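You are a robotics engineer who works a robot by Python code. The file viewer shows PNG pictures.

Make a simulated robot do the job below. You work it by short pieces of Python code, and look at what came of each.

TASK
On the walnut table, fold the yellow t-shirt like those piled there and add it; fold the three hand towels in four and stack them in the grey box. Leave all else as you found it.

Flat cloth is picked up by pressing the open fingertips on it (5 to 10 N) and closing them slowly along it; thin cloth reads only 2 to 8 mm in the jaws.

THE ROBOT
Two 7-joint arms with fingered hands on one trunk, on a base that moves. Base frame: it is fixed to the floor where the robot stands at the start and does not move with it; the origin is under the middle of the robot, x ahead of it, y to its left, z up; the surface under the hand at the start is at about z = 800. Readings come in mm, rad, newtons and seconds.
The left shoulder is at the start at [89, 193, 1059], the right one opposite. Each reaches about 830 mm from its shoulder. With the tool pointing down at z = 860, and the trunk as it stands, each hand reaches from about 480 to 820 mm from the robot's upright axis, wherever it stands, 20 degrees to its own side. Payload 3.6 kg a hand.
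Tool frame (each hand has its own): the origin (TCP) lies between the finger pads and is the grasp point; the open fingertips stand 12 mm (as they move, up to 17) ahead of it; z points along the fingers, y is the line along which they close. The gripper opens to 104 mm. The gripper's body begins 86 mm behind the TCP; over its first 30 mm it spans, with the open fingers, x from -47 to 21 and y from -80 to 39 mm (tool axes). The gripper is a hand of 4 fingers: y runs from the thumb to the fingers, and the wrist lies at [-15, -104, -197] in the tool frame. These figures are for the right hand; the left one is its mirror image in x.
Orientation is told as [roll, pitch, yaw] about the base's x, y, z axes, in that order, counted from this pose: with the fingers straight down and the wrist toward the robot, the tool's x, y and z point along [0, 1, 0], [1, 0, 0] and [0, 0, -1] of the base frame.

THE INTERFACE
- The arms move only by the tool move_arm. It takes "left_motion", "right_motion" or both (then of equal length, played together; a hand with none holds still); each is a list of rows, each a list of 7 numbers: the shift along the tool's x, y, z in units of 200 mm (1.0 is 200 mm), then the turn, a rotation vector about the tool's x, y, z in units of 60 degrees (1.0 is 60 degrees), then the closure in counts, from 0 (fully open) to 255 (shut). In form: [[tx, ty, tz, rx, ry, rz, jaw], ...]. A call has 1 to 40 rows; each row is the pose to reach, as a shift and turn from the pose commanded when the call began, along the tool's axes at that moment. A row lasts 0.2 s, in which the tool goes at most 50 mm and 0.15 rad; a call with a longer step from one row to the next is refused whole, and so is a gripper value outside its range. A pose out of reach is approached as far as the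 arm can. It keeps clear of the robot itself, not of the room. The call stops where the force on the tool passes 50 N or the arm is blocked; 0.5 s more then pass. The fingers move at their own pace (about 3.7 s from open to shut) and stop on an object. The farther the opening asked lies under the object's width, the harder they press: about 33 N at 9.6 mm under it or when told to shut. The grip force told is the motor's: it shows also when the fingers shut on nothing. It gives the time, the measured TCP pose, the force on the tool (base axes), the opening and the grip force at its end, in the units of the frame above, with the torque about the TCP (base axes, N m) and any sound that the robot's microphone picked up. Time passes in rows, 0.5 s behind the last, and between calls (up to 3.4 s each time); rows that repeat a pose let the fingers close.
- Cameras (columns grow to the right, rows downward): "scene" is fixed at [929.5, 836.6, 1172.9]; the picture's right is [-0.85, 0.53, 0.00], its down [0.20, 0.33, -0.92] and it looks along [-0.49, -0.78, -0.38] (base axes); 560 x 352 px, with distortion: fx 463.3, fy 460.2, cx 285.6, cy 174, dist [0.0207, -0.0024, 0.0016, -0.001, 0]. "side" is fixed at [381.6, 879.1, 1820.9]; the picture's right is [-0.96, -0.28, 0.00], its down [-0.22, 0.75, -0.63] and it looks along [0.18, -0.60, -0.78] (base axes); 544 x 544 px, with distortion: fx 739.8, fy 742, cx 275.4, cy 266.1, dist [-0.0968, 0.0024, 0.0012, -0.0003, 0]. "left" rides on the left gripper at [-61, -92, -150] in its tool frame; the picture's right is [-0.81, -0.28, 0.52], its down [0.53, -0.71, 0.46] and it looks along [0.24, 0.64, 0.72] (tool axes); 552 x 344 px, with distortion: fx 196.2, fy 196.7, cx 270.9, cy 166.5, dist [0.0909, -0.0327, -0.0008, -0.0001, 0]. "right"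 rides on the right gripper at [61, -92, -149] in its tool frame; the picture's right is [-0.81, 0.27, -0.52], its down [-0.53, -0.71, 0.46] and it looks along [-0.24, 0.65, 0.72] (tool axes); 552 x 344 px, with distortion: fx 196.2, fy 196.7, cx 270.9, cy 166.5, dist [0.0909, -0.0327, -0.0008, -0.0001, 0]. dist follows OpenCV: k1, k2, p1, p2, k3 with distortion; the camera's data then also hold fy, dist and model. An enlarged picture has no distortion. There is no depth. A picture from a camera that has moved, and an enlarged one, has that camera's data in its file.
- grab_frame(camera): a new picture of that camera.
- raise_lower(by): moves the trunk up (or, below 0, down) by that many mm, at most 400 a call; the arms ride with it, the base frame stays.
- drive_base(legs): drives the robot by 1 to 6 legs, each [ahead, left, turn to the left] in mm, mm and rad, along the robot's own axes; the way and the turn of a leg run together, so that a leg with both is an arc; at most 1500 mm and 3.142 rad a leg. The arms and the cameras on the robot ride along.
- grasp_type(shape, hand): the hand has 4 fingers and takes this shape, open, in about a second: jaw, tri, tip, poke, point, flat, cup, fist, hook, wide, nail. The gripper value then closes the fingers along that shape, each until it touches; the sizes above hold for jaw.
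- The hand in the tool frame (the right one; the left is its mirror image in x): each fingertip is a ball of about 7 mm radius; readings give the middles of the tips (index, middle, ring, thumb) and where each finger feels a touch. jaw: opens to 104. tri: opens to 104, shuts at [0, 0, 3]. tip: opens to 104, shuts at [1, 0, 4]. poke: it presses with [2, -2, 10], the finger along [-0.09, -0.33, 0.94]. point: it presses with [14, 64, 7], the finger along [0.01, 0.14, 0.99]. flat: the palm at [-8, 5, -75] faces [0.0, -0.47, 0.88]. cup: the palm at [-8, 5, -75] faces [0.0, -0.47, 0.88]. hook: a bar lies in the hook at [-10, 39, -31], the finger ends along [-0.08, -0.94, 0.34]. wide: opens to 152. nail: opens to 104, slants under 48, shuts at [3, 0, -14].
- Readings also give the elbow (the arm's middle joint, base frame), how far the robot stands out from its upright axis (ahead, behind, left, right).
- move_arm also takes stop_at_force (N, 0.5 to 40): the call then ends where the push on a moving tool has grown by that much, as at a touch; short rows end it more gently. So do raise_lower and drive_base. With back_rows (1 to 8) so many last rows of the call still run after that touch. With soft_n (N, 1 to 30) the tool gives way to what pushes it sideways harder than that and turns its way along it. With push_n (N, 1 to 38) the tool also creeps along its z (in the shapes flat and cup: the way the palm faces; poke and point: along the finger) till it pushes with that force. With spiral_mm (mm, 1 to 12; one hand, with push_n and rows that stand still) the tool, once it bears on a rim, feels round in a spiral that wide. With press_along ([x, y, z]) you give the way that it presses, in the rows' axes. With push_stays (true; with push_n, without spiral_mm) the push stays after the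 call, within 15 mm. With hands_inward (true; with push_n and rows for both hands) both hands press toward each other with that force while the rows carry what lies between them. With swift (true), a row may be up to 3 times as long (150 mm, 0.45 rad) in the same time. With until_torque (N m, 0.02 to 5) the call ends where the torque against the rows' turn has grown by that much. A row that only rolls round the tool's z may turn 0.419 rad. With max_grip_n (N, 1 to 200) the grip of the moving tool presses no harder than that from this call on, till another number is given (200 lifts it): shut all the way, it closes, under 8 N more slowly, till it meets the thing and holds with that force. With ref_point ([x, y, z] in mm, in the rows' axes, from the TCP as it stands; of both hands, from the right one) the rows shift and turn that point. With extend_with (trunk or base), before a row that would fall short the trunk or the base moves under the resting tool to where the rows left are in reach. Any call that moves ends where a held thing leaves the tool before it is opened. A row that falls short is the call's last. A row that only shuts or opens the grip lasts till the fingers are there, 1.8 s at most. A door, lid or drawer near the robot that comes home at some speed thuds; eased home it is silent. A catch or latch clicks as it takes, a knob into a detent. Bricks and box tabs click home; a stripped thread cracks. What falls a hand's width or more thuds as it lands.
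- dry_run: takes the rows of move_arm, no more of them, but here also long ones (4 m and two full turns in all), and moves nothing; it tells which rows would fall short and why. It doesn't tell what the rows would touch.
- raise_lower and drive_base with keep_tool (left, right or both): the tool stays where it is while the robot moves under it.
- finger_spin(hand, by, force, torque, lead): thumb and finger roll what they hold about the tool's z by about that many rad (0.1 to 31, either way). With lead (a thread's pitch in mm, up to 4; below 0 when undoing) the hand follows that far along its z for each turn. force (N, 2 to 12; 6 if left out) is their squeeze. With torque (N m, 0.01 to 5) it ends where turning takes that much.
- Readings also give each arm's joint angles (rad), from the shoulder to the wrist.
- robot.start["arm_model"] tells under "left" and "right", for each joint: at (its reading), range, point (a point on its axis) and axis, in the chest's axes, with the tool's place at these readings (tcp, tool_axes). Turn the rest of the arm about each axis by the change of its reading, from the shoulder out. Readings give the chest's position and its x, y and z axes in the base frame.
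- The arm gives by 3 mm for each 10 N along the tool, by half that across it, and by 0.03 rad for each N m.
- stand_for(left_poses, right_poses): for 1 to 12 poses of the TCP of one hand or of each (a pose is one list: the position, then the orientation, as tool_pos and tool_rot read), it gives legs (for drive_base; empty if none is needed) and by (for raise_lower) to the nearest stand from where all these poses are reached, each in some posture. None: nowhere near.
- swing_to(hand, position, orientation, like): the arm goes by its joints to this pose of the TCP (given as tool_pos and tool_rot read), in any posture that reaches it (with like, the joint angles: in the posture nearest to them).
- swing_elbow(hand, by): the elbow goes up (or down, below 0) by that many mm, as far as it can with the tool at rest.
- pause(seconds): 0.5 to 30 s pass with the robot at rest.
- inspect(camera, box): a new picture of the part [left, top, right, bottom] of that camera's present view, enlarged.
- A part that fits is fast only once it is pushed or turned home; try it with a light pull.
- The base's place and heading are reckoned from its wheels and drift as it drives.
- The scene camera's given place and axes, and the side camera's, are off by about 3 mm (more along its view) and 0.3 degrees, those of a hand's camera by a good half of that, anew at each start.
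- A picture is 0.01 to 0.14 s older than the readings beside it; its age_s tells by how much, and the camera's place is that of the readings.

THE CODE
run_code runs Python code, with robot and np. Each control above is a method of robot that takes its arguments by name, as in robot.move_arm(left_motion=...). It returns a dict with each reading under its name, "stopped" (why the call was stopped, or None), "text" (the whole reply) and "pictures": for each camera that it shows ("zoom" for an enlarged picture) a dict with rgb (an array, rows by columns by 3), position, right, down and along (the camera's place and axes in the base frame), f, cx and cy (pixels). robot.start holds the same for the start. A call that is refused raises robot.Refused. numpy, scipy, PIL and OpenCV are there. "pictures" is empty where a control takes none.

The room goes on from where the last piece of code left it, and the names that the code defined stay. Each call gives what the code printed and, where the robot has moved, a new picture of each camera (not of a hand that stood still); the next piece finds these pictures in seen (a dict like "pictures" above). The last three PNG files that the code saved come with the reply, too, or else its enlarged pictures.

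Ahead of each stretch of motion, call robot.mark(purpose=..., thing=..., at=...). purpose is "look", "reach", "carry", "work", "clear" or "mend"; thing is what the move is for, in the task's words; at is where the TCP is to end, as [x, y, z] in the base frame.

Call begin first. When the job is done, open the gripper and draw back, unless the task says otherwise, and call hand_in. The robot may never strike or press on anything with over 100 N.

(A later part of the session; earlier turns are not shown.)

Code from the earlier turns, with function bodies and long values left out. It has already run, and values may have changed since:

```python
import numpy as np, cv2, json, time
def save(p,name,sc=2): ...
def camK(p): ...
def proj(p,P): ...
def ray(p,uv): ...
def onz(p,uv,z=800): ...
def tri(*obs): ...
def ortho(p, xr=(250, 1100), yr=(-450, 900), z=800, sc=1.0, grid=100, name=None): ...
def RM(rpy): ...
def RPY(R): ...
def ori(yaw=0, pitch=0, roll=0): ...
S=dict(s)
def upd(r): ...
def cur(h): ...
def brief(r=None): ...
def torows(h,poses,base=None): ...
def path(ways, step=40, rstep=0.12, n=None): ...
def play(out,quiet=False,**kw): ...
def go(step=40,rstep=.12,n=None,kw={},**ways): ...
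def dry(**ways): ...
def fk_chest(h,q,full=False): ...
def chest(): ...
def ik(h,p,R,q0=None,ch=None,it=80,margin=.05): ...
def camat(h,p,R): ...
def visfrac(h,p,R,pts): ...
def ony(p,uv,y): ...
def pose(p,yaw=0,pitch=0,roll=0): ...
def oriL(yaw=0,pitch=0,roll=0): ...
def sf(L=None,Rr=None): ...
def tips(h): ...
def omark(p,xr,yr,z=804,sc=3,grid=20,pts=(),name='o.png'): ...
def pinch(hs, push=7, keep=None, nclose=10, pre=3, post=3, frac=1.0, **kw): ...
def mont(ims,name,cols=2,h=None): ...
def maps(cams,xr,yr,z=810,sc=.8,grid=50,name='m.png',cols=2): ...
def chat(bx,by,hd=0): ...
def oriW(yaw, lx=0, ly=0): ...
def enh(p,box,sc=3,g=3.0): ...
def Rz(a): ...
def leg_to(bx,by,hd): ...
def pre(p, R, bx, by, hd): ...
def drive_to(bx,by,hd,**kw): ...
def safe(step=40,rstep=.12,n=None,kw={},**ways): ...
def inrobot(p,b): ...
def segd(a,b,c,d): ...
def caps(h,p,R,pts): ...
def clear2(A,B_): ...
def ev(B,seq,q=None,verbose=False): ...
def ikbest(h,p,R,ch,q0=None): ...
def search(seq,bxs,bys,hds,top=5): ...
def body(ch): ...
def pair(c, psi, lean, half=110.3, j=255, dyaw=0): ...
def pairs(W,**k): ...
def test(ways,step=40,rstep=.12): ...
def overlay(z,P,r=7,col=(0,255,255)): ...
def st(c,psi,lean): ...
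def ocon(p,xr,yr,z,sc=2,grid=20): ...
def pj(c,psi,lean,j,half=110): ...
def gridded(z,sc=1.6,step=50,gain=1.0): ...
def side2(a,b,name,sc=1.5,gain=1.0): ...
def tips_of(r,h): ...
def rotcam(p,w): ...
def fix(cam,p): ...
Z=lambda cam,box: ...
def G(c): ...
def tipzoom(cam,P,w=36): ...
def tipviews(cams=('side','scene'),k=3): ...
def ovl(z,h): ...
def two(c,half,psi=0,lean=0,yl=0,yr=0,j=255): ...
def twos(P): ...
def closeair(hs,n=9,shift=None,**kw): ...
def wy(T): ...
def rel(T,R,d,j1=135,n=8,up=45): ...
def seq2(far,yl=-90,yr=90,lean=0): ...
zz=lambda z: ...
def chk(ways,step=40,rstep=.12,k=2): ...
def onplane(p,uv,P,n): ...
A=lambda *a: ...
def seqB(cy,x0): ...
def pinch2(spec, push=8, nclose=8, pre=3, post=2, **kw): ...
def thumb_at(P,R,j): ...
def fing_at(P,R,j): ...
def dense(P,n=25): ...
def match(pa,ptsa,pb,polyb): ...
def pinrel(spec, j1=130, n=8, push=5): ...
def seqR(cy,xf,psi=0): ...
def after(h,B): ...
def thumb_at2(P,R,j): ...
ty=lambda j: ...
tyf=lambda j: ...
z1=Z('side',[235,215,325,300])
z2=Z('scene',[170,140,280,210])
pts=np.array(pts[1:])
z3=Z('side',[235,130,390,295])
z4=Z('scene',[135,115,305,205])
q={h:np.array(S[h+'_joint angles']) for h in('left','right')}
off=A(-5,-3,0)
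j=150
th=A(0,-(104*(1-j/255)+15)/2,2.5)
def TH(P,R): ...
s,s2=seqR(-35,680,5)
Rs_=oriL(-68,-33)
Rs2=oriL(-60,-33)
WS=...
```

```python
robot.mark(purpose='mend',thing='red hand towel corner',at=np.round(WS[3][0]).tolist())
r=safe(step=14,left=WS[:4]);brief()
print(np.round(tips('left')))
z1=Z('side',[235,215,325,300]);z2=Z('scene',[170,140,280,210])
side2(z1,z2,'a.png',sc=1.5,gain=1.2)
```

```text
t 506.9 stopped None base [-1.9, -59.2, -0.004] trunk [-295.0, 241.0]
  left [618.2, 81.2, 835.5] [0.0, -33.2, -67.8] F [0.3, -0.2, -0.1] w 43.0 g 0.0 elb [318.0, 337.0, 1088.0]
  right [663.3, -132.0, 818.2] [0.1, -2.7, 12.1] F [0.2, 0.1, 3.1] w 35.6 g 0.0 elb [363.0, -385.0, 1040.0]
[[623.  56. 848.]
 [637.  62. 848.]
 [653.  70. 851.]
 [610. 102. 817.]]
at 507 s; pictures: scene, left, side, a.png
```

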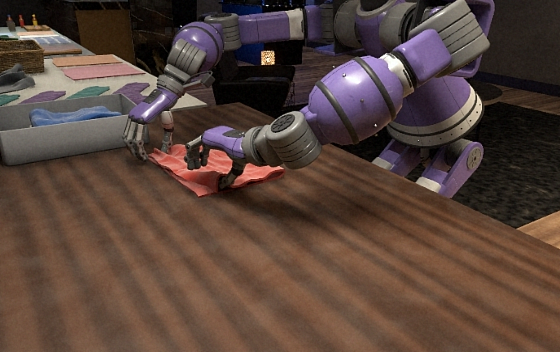

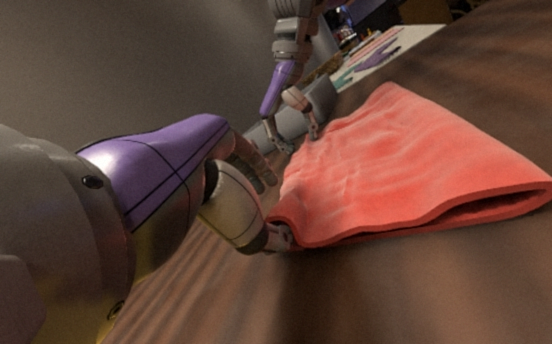

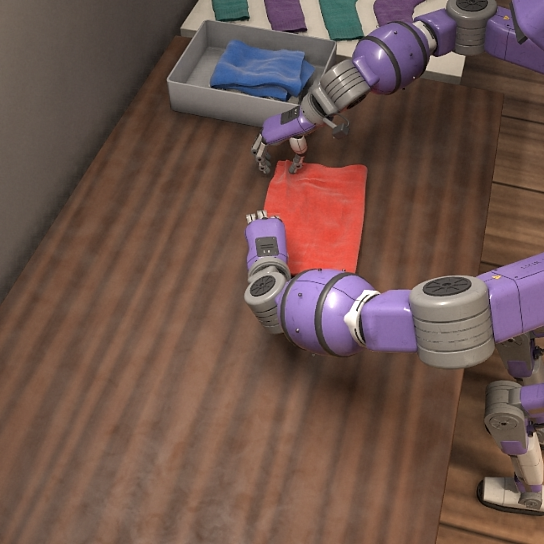

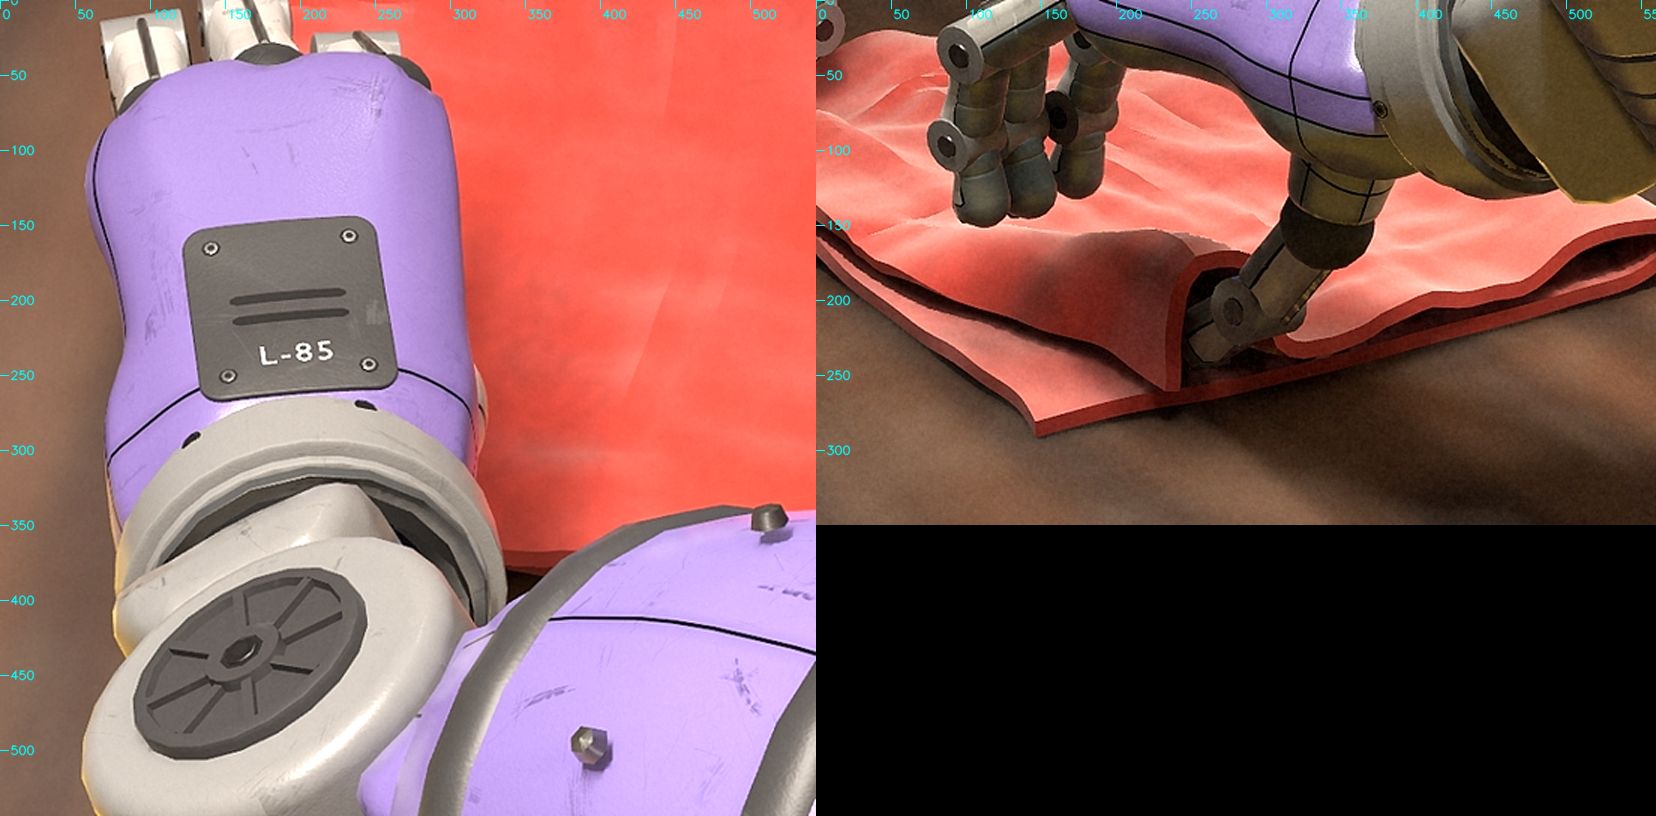

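```python
WS2=[TH(A(640,104,818),oriL(-65,-33)),TH(A(665,106,818),oriL(-62,-33)),TH(A(688,110,819),Rs2),TH(A(690,110,855),oriL(-62,-25))]
robot.mark(purpose='mend',thing='red hand towel corner',at=np.round(WS2[-1][0]).tolist())
r=safe(step=10,left=WS2);brief()
z1=Z('side',[235,215,325,300]);z2=Z('scene',[170,140,280,210])
side2(z1,z2,'a.png',sc=1.5,gain=1.2)
```

```text
t 509.9 stopped None base [-1.9, -59.3, -0.004] trunk [-295.0, 241.0]
  left [697.5, 85.5, 869.9] [0.1, -25.1, -62.2] F [-0.2, -0.1, -0.3] w 43.0 g 0.0 elb [354.0, 285.0, 1091.0]
  right [663.4, -132.1, 818.4] [0.1, -2.7, 12.2] F [0.6, 0.1, 3.7] w 35.0 g 0.0 elb [364.0, -386.0, 1039.0]
at 510 s; pictures: scene, left, side, a.png
```

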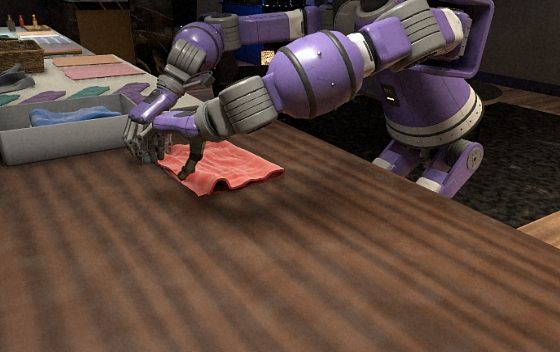

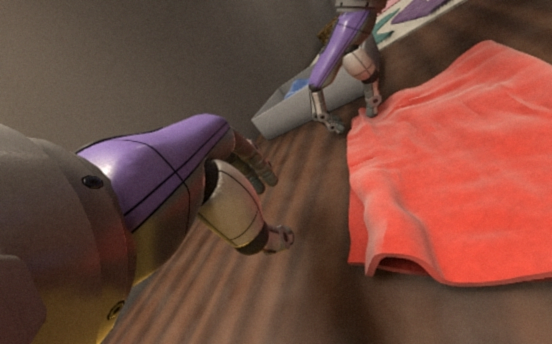

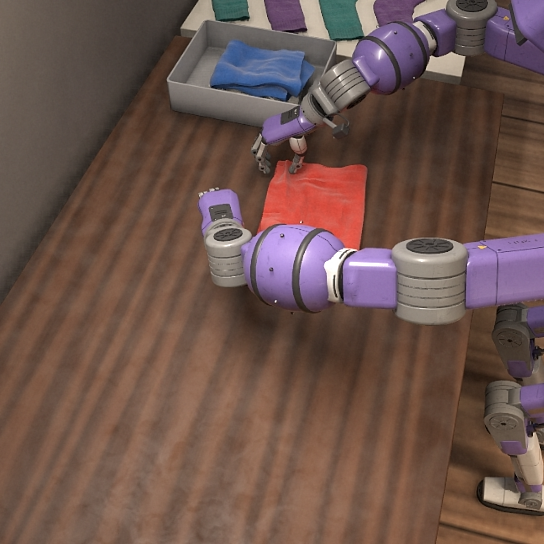

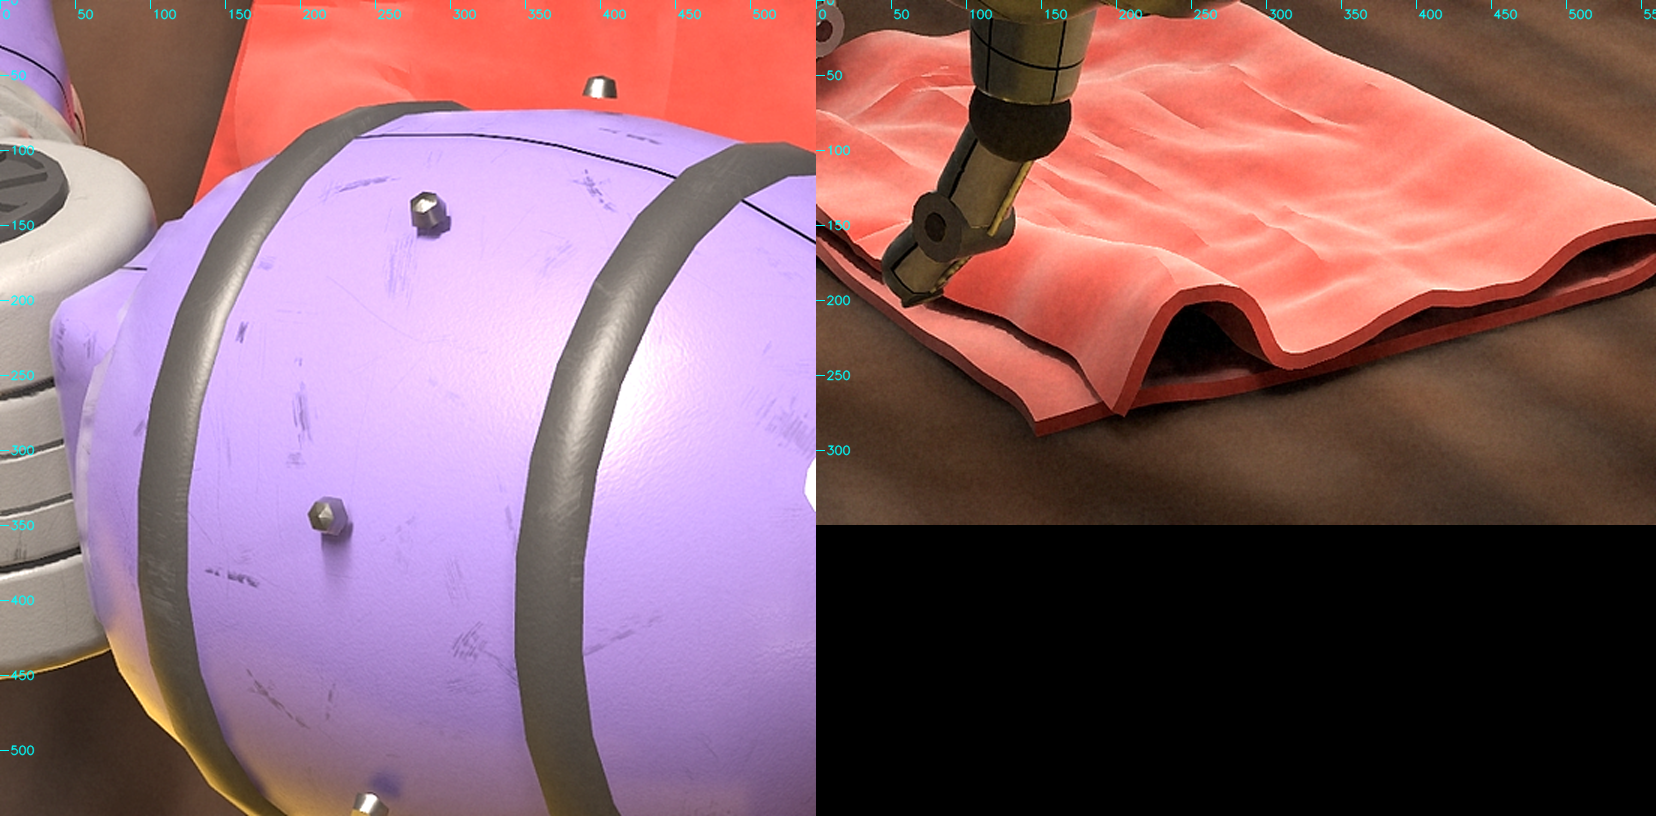

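```python
robot.mark(purpose='work',thing='red hand towel corner',at=[625,82,828])
Rp=oriL(-70,-22)
WS3=[TH(A(640,106,862),oriL(-68,-22)),TH(A(617,104,845),Rp),TH(A(617,104,828),Rp),TH(A(619,104,818.5),Rp)]
r=safe(step=12,left=WS3);brief()
z2=Z('scene',[170,140,280,210])
robot.mark(purpose='reach',thing='red hand towel',at=[580,-90,890])
pl=cur('left')[0];pr=cur('right')[0]
W={'left':[(pl+zz(18),Rp,150),(A(630,60,880),oriL(-76,-10),148),(A(636,10,895),oriL(-82,0),147)],
   'right':[(pr+zz(18),oriL(12,-3),168),(A(620,-150,885),oriL(35,-5),155),(A(545,-170,895),oriL(75,-7),147)]}
c=chk(W,step=25,k=1);print(c)
if c[1][1]>15:
    r=safe(step=25,**W);brief()
z4=Z('scene',[135,115,305,205]);z3=Z('side',[235,130,390,295])
side2(z2,z4,'a.png',sc=1.5,gain=1.2)
maps([z3,z4],(420,740),(-230,150),z=810,sc=1.8)
```

```text
t 512.6 stopped None base [-1.9, -59.2, -0.004] trunk [-295.0, 241.0]
  left [623.1, 76.5, 831.2] [-0.1, -21.7, -69.8] F [-0.2, -0.4, 0.2] w 43.0 g 0.0 elb [327.0, 325.0, 1090.0]
  right [663.4, -132.1, 818.8] [0.1, -2.8, 12.2] F [-0.1, -0.1, 4.4] w 32.2 g 0.0 elb [364.0, -386.0, 1039.0]
(11, (0, 131, 932), 'every row is in reach\nleft fingertips at the last pose, as now bent (base frame): [[634.0, -18.0, 891.0], [651.0, -16.0, 891.0], [668.0, -15.0, 895.0], [632.0, 39.0, 892.0]]\nright fingertips at the last pose, as now bent (base frame): [[546.0, -144.0, 892.0], [562.0, -149.0, 892.0], [579.0, -153.0, 895.0], [539.0, -193.0, 886.0]]')
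t 515.2 stopped None base [-1.9, -59.2, -0.004] trunk [-295.0, 241.0]
  left [636.0, 9.8, 895.5] [0.1, -0.4, -81.9] F [-0.5, -0.3, 0.0] w 44.4 g 0.1 elb [371.0, 222.0, 1144.0]
  right [545.0, -169.7, 893.5] [0.0, -7.0, 74.9] F [0.4, 0.1, 0.0] w 43.9 g 0.0 elb [300.0, -475.0, 1045.0]
at 515 s; pictures: scene, right, left, side, a.png, m.png
```

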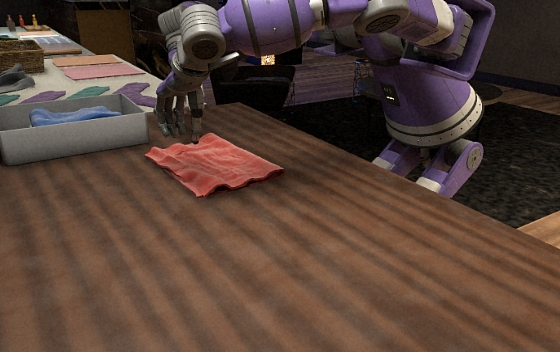

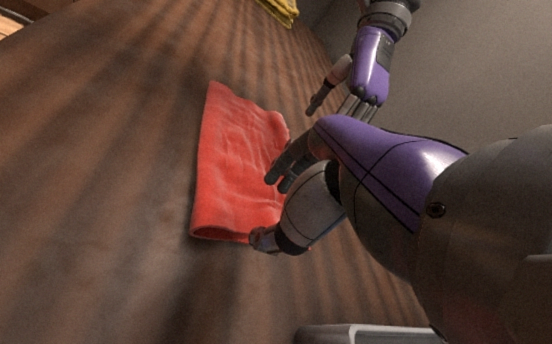

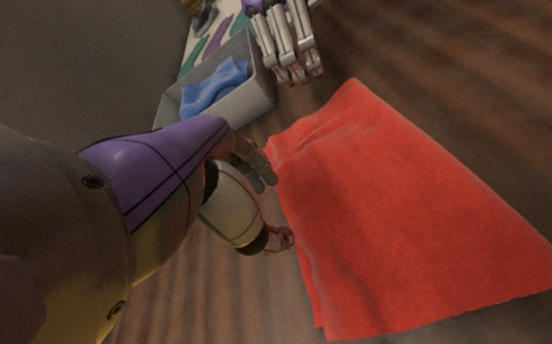

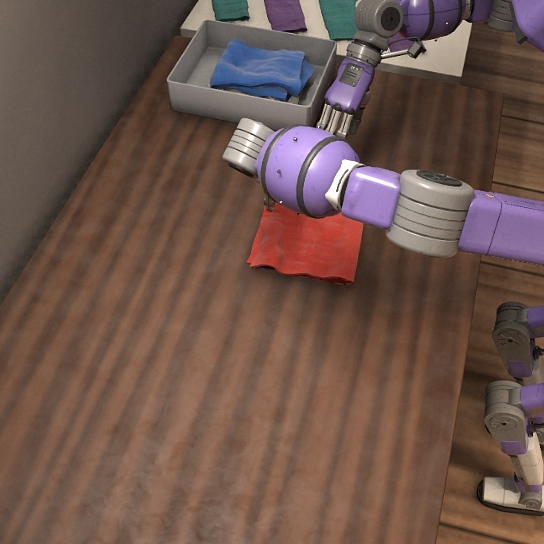

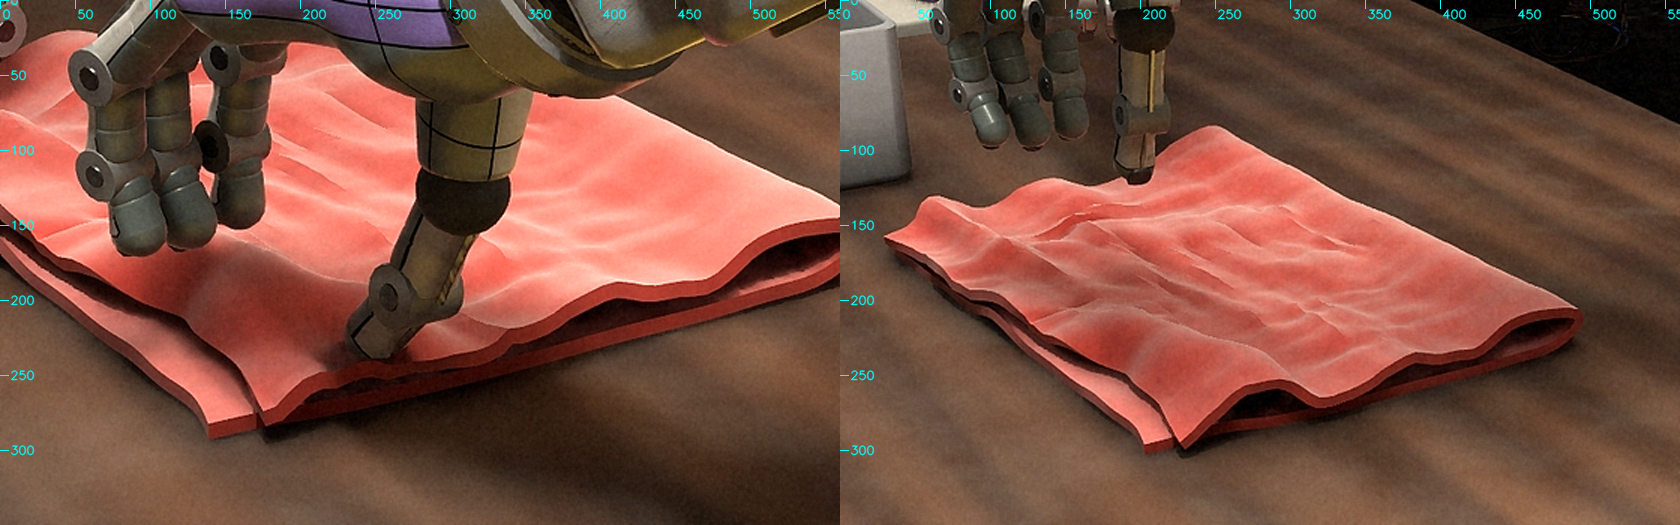

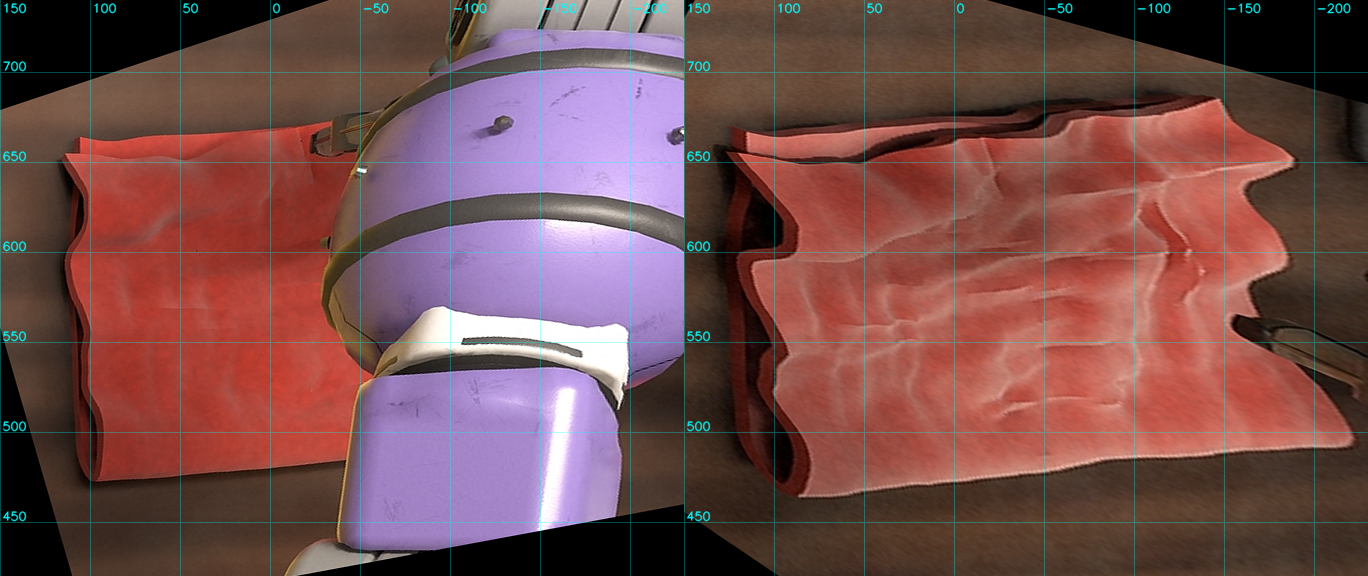

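```python
zl=Z('left',[250,60,420,190]);zr=Z('right',[170,150,320,270])
side2(zl,zr,'a.png',sc=1.5,gain=1.4)
maps([zl,zr,G('left')],(440,720),(-230,130),z=808,sc=1.6,cols=3)
```

```text
at 515 s; pictures: a.png, m.png
```

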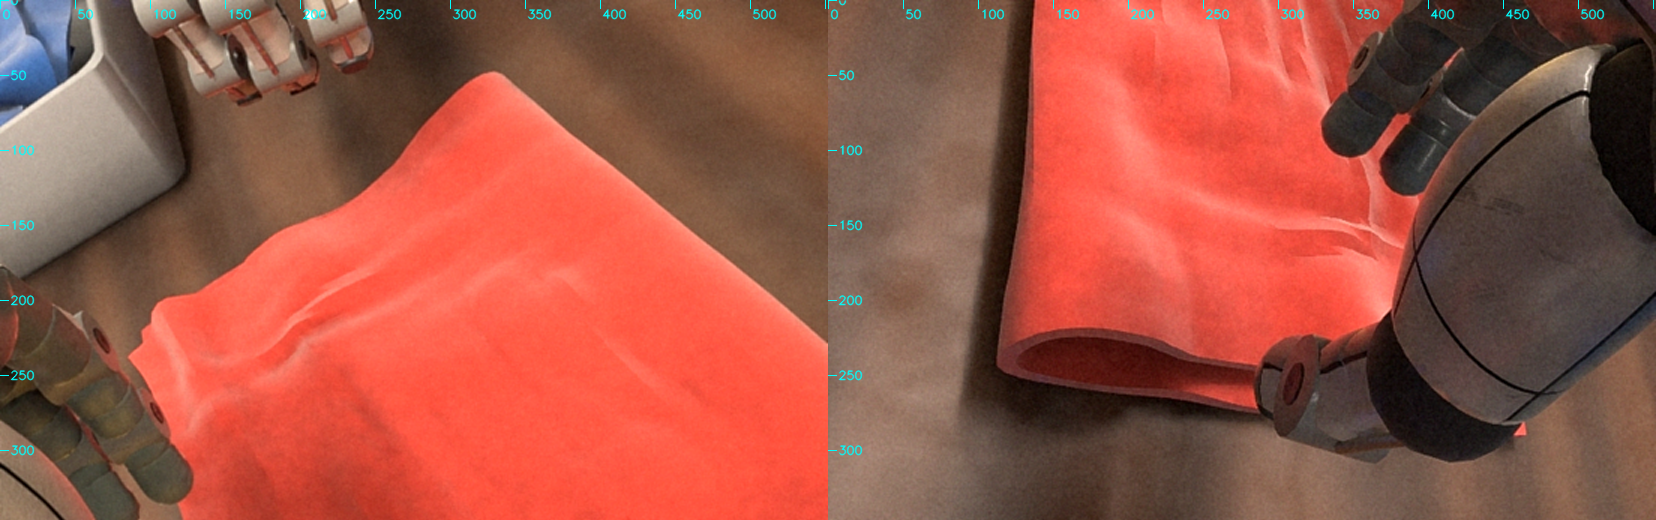

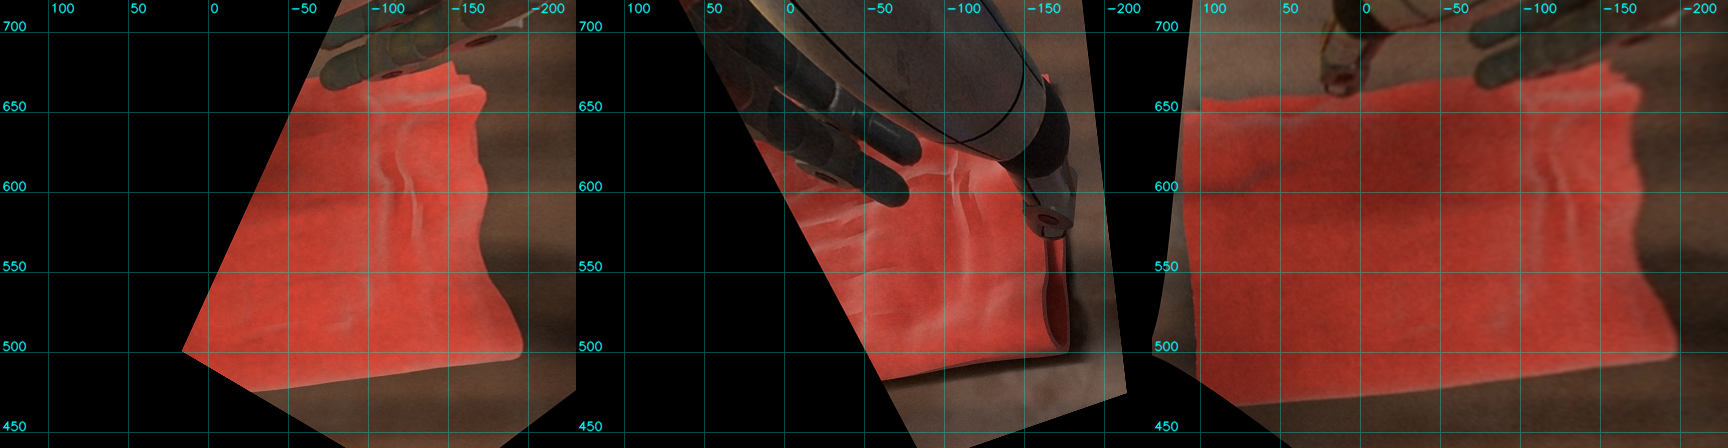

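```python
RLg=oriL(-86,5);RRg=oriL(94,-7)
GL=A(632,-150,816);GR=A(527,-159,816)
v=Rz(np.radians(3.5))@A(0,1,0)
W={'left':[(A(634,-110,880),oriL(-85,3),147),(GL+zz(25),RLg,147),(GL,RLg,147)],'right':[(A(532,-162,875),oriL(88,-7),147),(GR+zz(25),RRg,147),(GR,RRg,147)]}
print(chk(W,step=20,k=1))
W2={h:list(w) for h,w in W.items()}
for dy,z in[(25,816),(37,858),(80,903),(150,912),(215,870),(232,835)]:
    W2['left'].append((GL+v*dy+zz(z-816),RLg,255));W2['right'].append((GR+v*dy+zz(z-816),RRg,255))
print(chk(W2,step=25,k=1))
q={h:np.array(S[h+'_joint angles']) for h in('left','right')}
print(ev((-2,-59,0),[{'left':(GL,RLg),'right':(GR,RRg)}],q=q,verbose=True))
```

```text
(12, (1, 12, 939), 'every row is in reach\nleft fingertips at the last pose, as now bent (base frame): [[627.0, -178.0, 809.0], [644.0, -177.0, 809.0], [661.0, -177.0, 812.0], [629.0, -119.0, 815.0]]\nright fingertips at the last pose, as now bent (base frame): [[519.0, -130.0, 815.0], [536.0, -129.0, 815.0], [553.0, -128.0, 818.0], [530.0, -188.0, 809.0]]')
(23, (1, 12, 939), 'every row is in reach\nleft fingertips at the last pose, as now bent (base frame): [[614.0, 53.0, 829.0], [631.0, 54.0, 828.0], [648.0, 54.0, 832.0], [616.0, 112.0, 835.0]]\nright fingertips at the last pose, as now bent (base frame): [[505.0, 101.0, 833.0], [522.0, 103.0, 833.0], [539.0, 103.0, 836.0], [516.0, 43.0, 827.0]]')
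left [ 632. -150.  816.] 0 [ 2.25 -0.14 -2.21  0.51 -0.43  1.05  2.  ] [ 386.   67. 1072.] 151
right [ 527. -159.  816.] 0 [ 1.89  0.79 -1.37  1.52  2.04 -1.13 -1.08] [ 315. -452. 1007.] 289
  arms 12
(0, 12, 939)
at 515 s; pictures: scene, side
```

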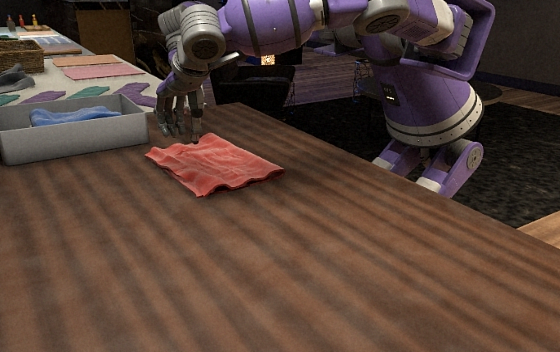

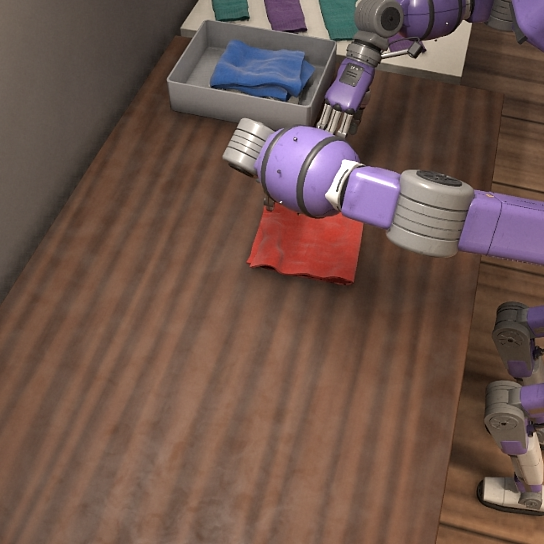

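```python
robot.mark(purpose='reach',thing='red hand towel',at=[580,-155,818])
W={'left':[(A(634,-110,880),oriL(-85,3),147),(GL+zz(25),RLg,147),(GL+zz(3),RLg,147)],'right':[(A(532,-162,875),oriL(88,-7),147),(GR+zz(25),RRg,147),(GR+zz(3),RRg,147)]}
r=safe(step=20,**W);brief()
print(np.round(tips('left')),np.round(tips('right')),S['left_joint angles'])
zl=Z('left',[200,110,380,290]);zr=Z('right',[170,130,350,290])
z4=Z('scene',[125,105,245,185])
mont([gridded(zl,1.3,gain=1.4),gridded(zr,1.3,gain=1.4),gridded(z4,1.3,gain=1.3)],'a.png')
```

```text
t 517.9 stopped None base [-1.9, -59.3, -0.004] trunk [-295.0, 241.0]
  left [632.0, -149.2, 818.0] [0.1, 5.3, -85.9] F [-0.4, 0.1, 0.1] w 44.4 g 0.0 elb [389.0, 76.0, 1063.0]
  right [526.8, -159.1, 818.9] [0.2, -6.8, 93.7] F [0.1, -0.3, 0.0] w 43.9 g 0.0 elb [315.0, -453.0, 1008.0]
[[ 628. -178.  812.]
 [ 645. -177.  811.]
 [ 663. -177.  815.]
 [ 629. -118.  818.]] [[ 519. -130.  818.]
 [ 536. -129.  818.]
 [ 553. -129.  822.]
 [ 530. -188.  812.]] [2.196, -0.096, -1.941, 0.536, -0.752, 1.087, 2.08]
at 518 s; pictures: scene, right, left, side, a.png
```

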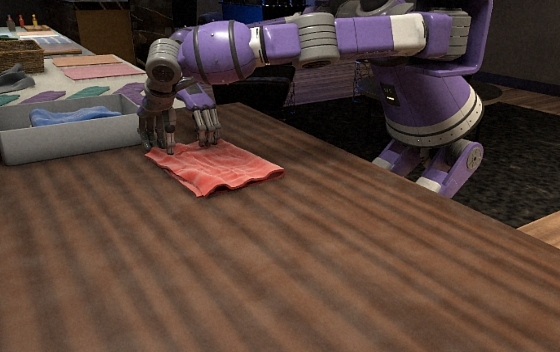

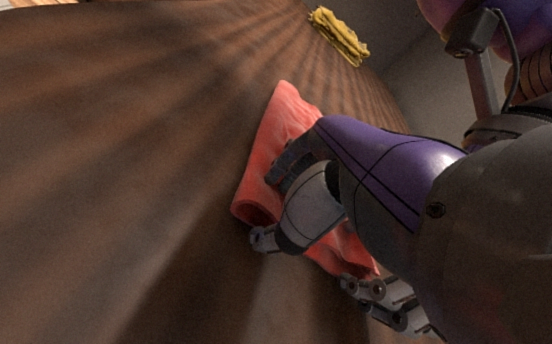

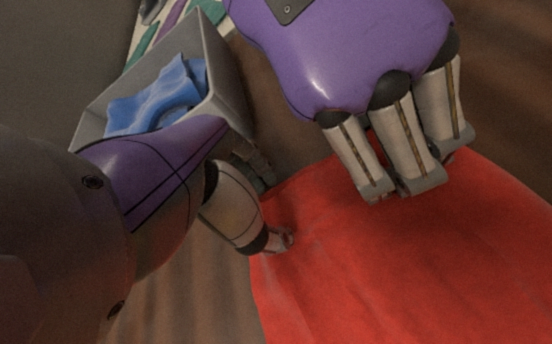

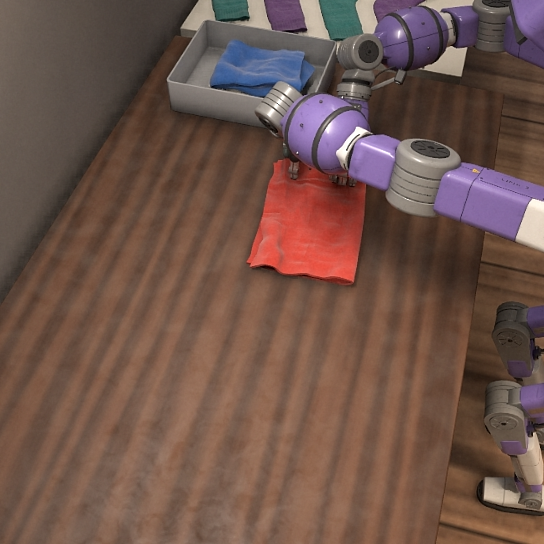

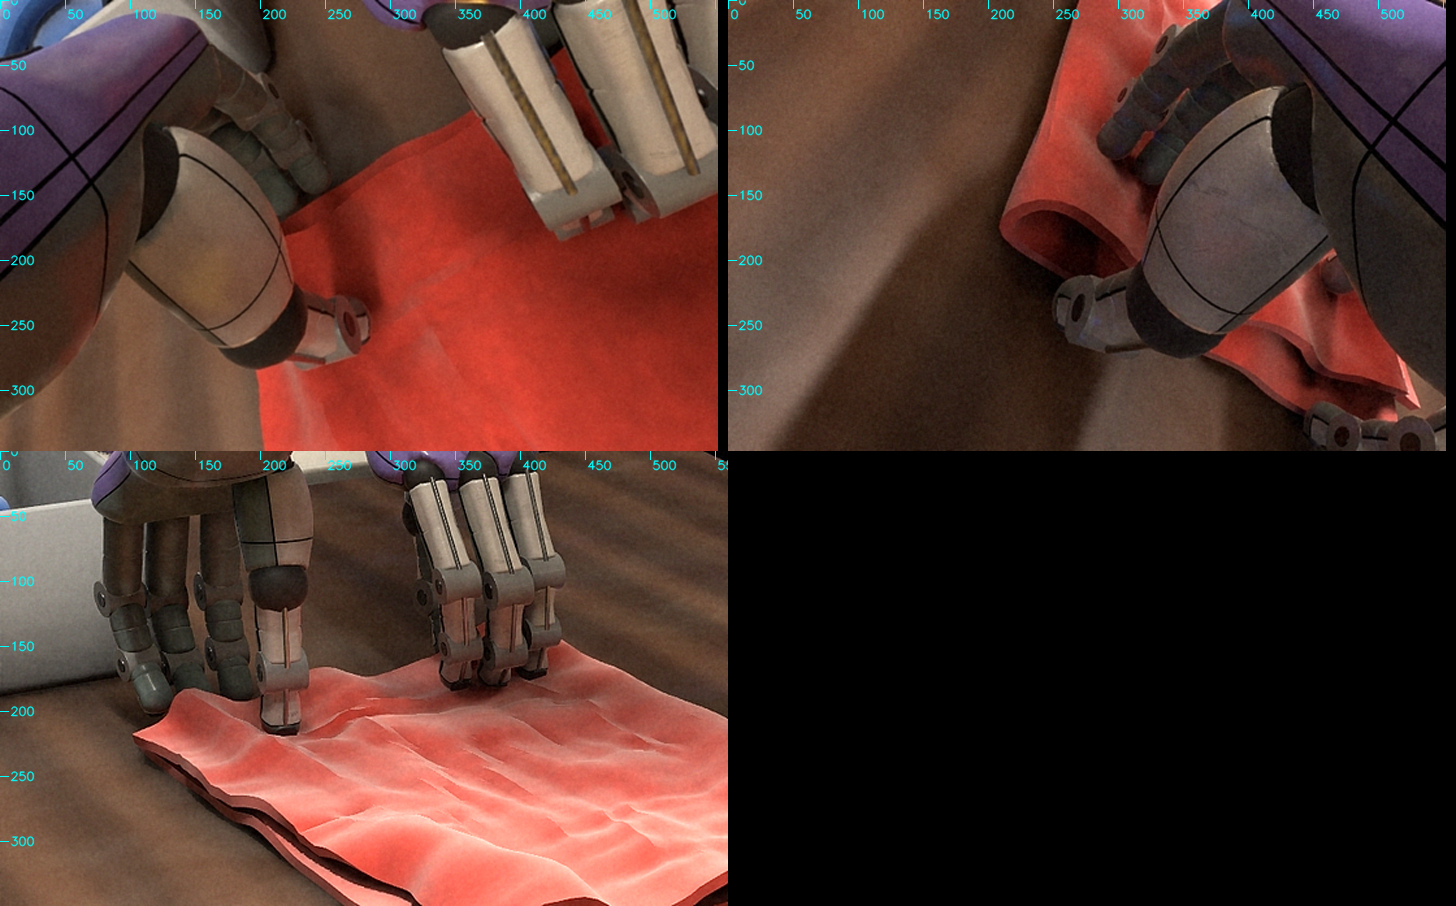

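```python
robot.mark(purpose='work',thing='red hand towel',at=[580,-138,816])
r=pinch(['left','right'],push=5.5,keep={'left':-.8,'right':.8},nclose=9,pre=3,post=3,quiet=True,max_grip_n=18)
print(np.round(tips('left')),np.round(tips('right')))
pl,pr=cur('left')[0],cur('right')[0]
r=safe(step=16,left=[(pl+zz(14)+v*2,RLg,255),(pl+zz(42)+v*12,oriL(-86,3),255)],right=[(pr+zz(14)+v*2,RRg,255),(pr+zz(42)+v*12,oriL(94,-5),255)]);brief()
zl=Z('left',[200,110,380,290]);zr=Z('right',[170,130,350,290])
z4=Z('scene',[125,95,255,185])
mont([gridded(zl,1.3,gain=1.4),gridded(zr,1.3,gain=1.4),gridded(z4,1.3,gain=1.3)],'a.png')
```

```text
t 521.5 stopped None base [-1.9, -59.3, -0.004] trunk [-295.0, 241.0]
  left [629.6, -134.7, 812.3] [-0.1, 5.1, -86.0] F [-0.8, -2.2, 6.0] w 12.0 g 17.9 elb [392.0, 95.9, 1064.0]
  right [525.9, -143.0, 815.2] [-0.1, -6.9, 93.7] F [0.6, -1.2, 6.1] w 8.5 g 17.6 elb [320.0, -446.0, 1004.0]
[[ 625. -148.  808.]
 [ 642. -147.  808.]
 [ 658. -141.  811.]
 [ 627. -129.  813.]] [[ 519. -132.  813.]
 [ 536. -131.  813.]
 [ 554. -134.  815.]
 [ 524. -147.  815.]]
t 523.2 stopped None base [-1.9, -59.3, -0.004] trunk [-295.0, 241.0]
  left [629.6, -121.1, 851.9] [0.1, 3.3, -86.0] F [-0.6, -0.7, -0.3] w 9.2 g 18.7 elb [394.0, 124.0, 1089.0]
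  right [525.1, -130.8, 854.2] [0.1, -4.7, 94.2] F [0.8, 0.0, -0.1] w 6.9 g 18.3 elb [329.9, -438.0, 1023.0]
at 523 s; pictures: scene, right, left, side, a.png
```

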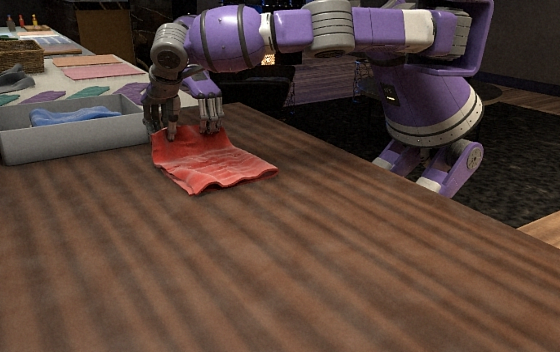

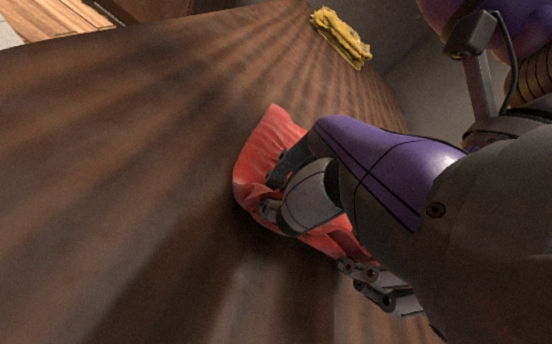

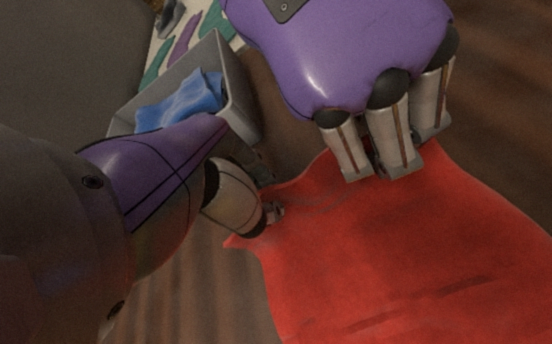

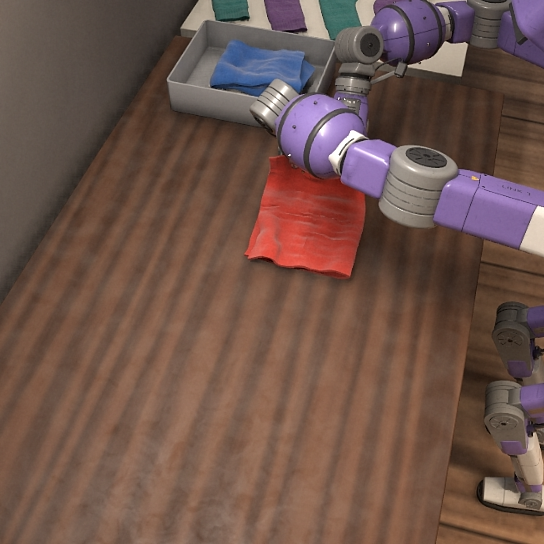

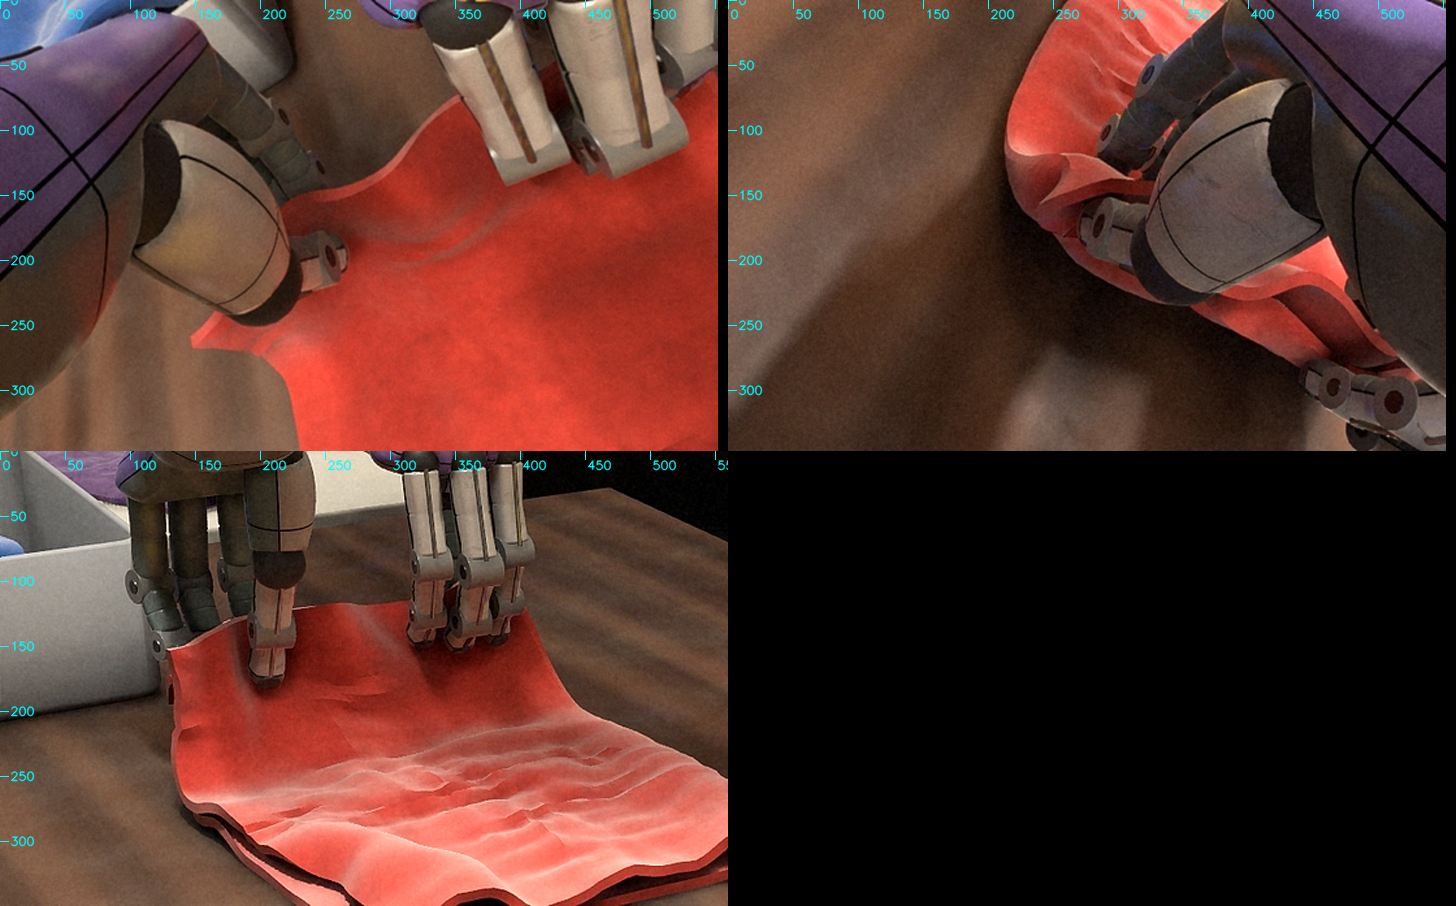

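```python
z3=Z('side',[235,140,385,290]);z4=Z('scene',[135,110,295,205])
side2(z3,z4,'b.png',sc=1.5,gain=1.2)
zr2=Z('right',[300,200,420,320]);zl2=Z('left',[200,200,420,344])
side2(zl2,zr2,'a.png',sc=1.5,gain=1.7)
maps([z3,z4,G('left')],(440,720),(-200,130),z=808,sc=1.6,cols=3)
```

```text
at 523 s; pictures: b.png, a.png, m.png
```

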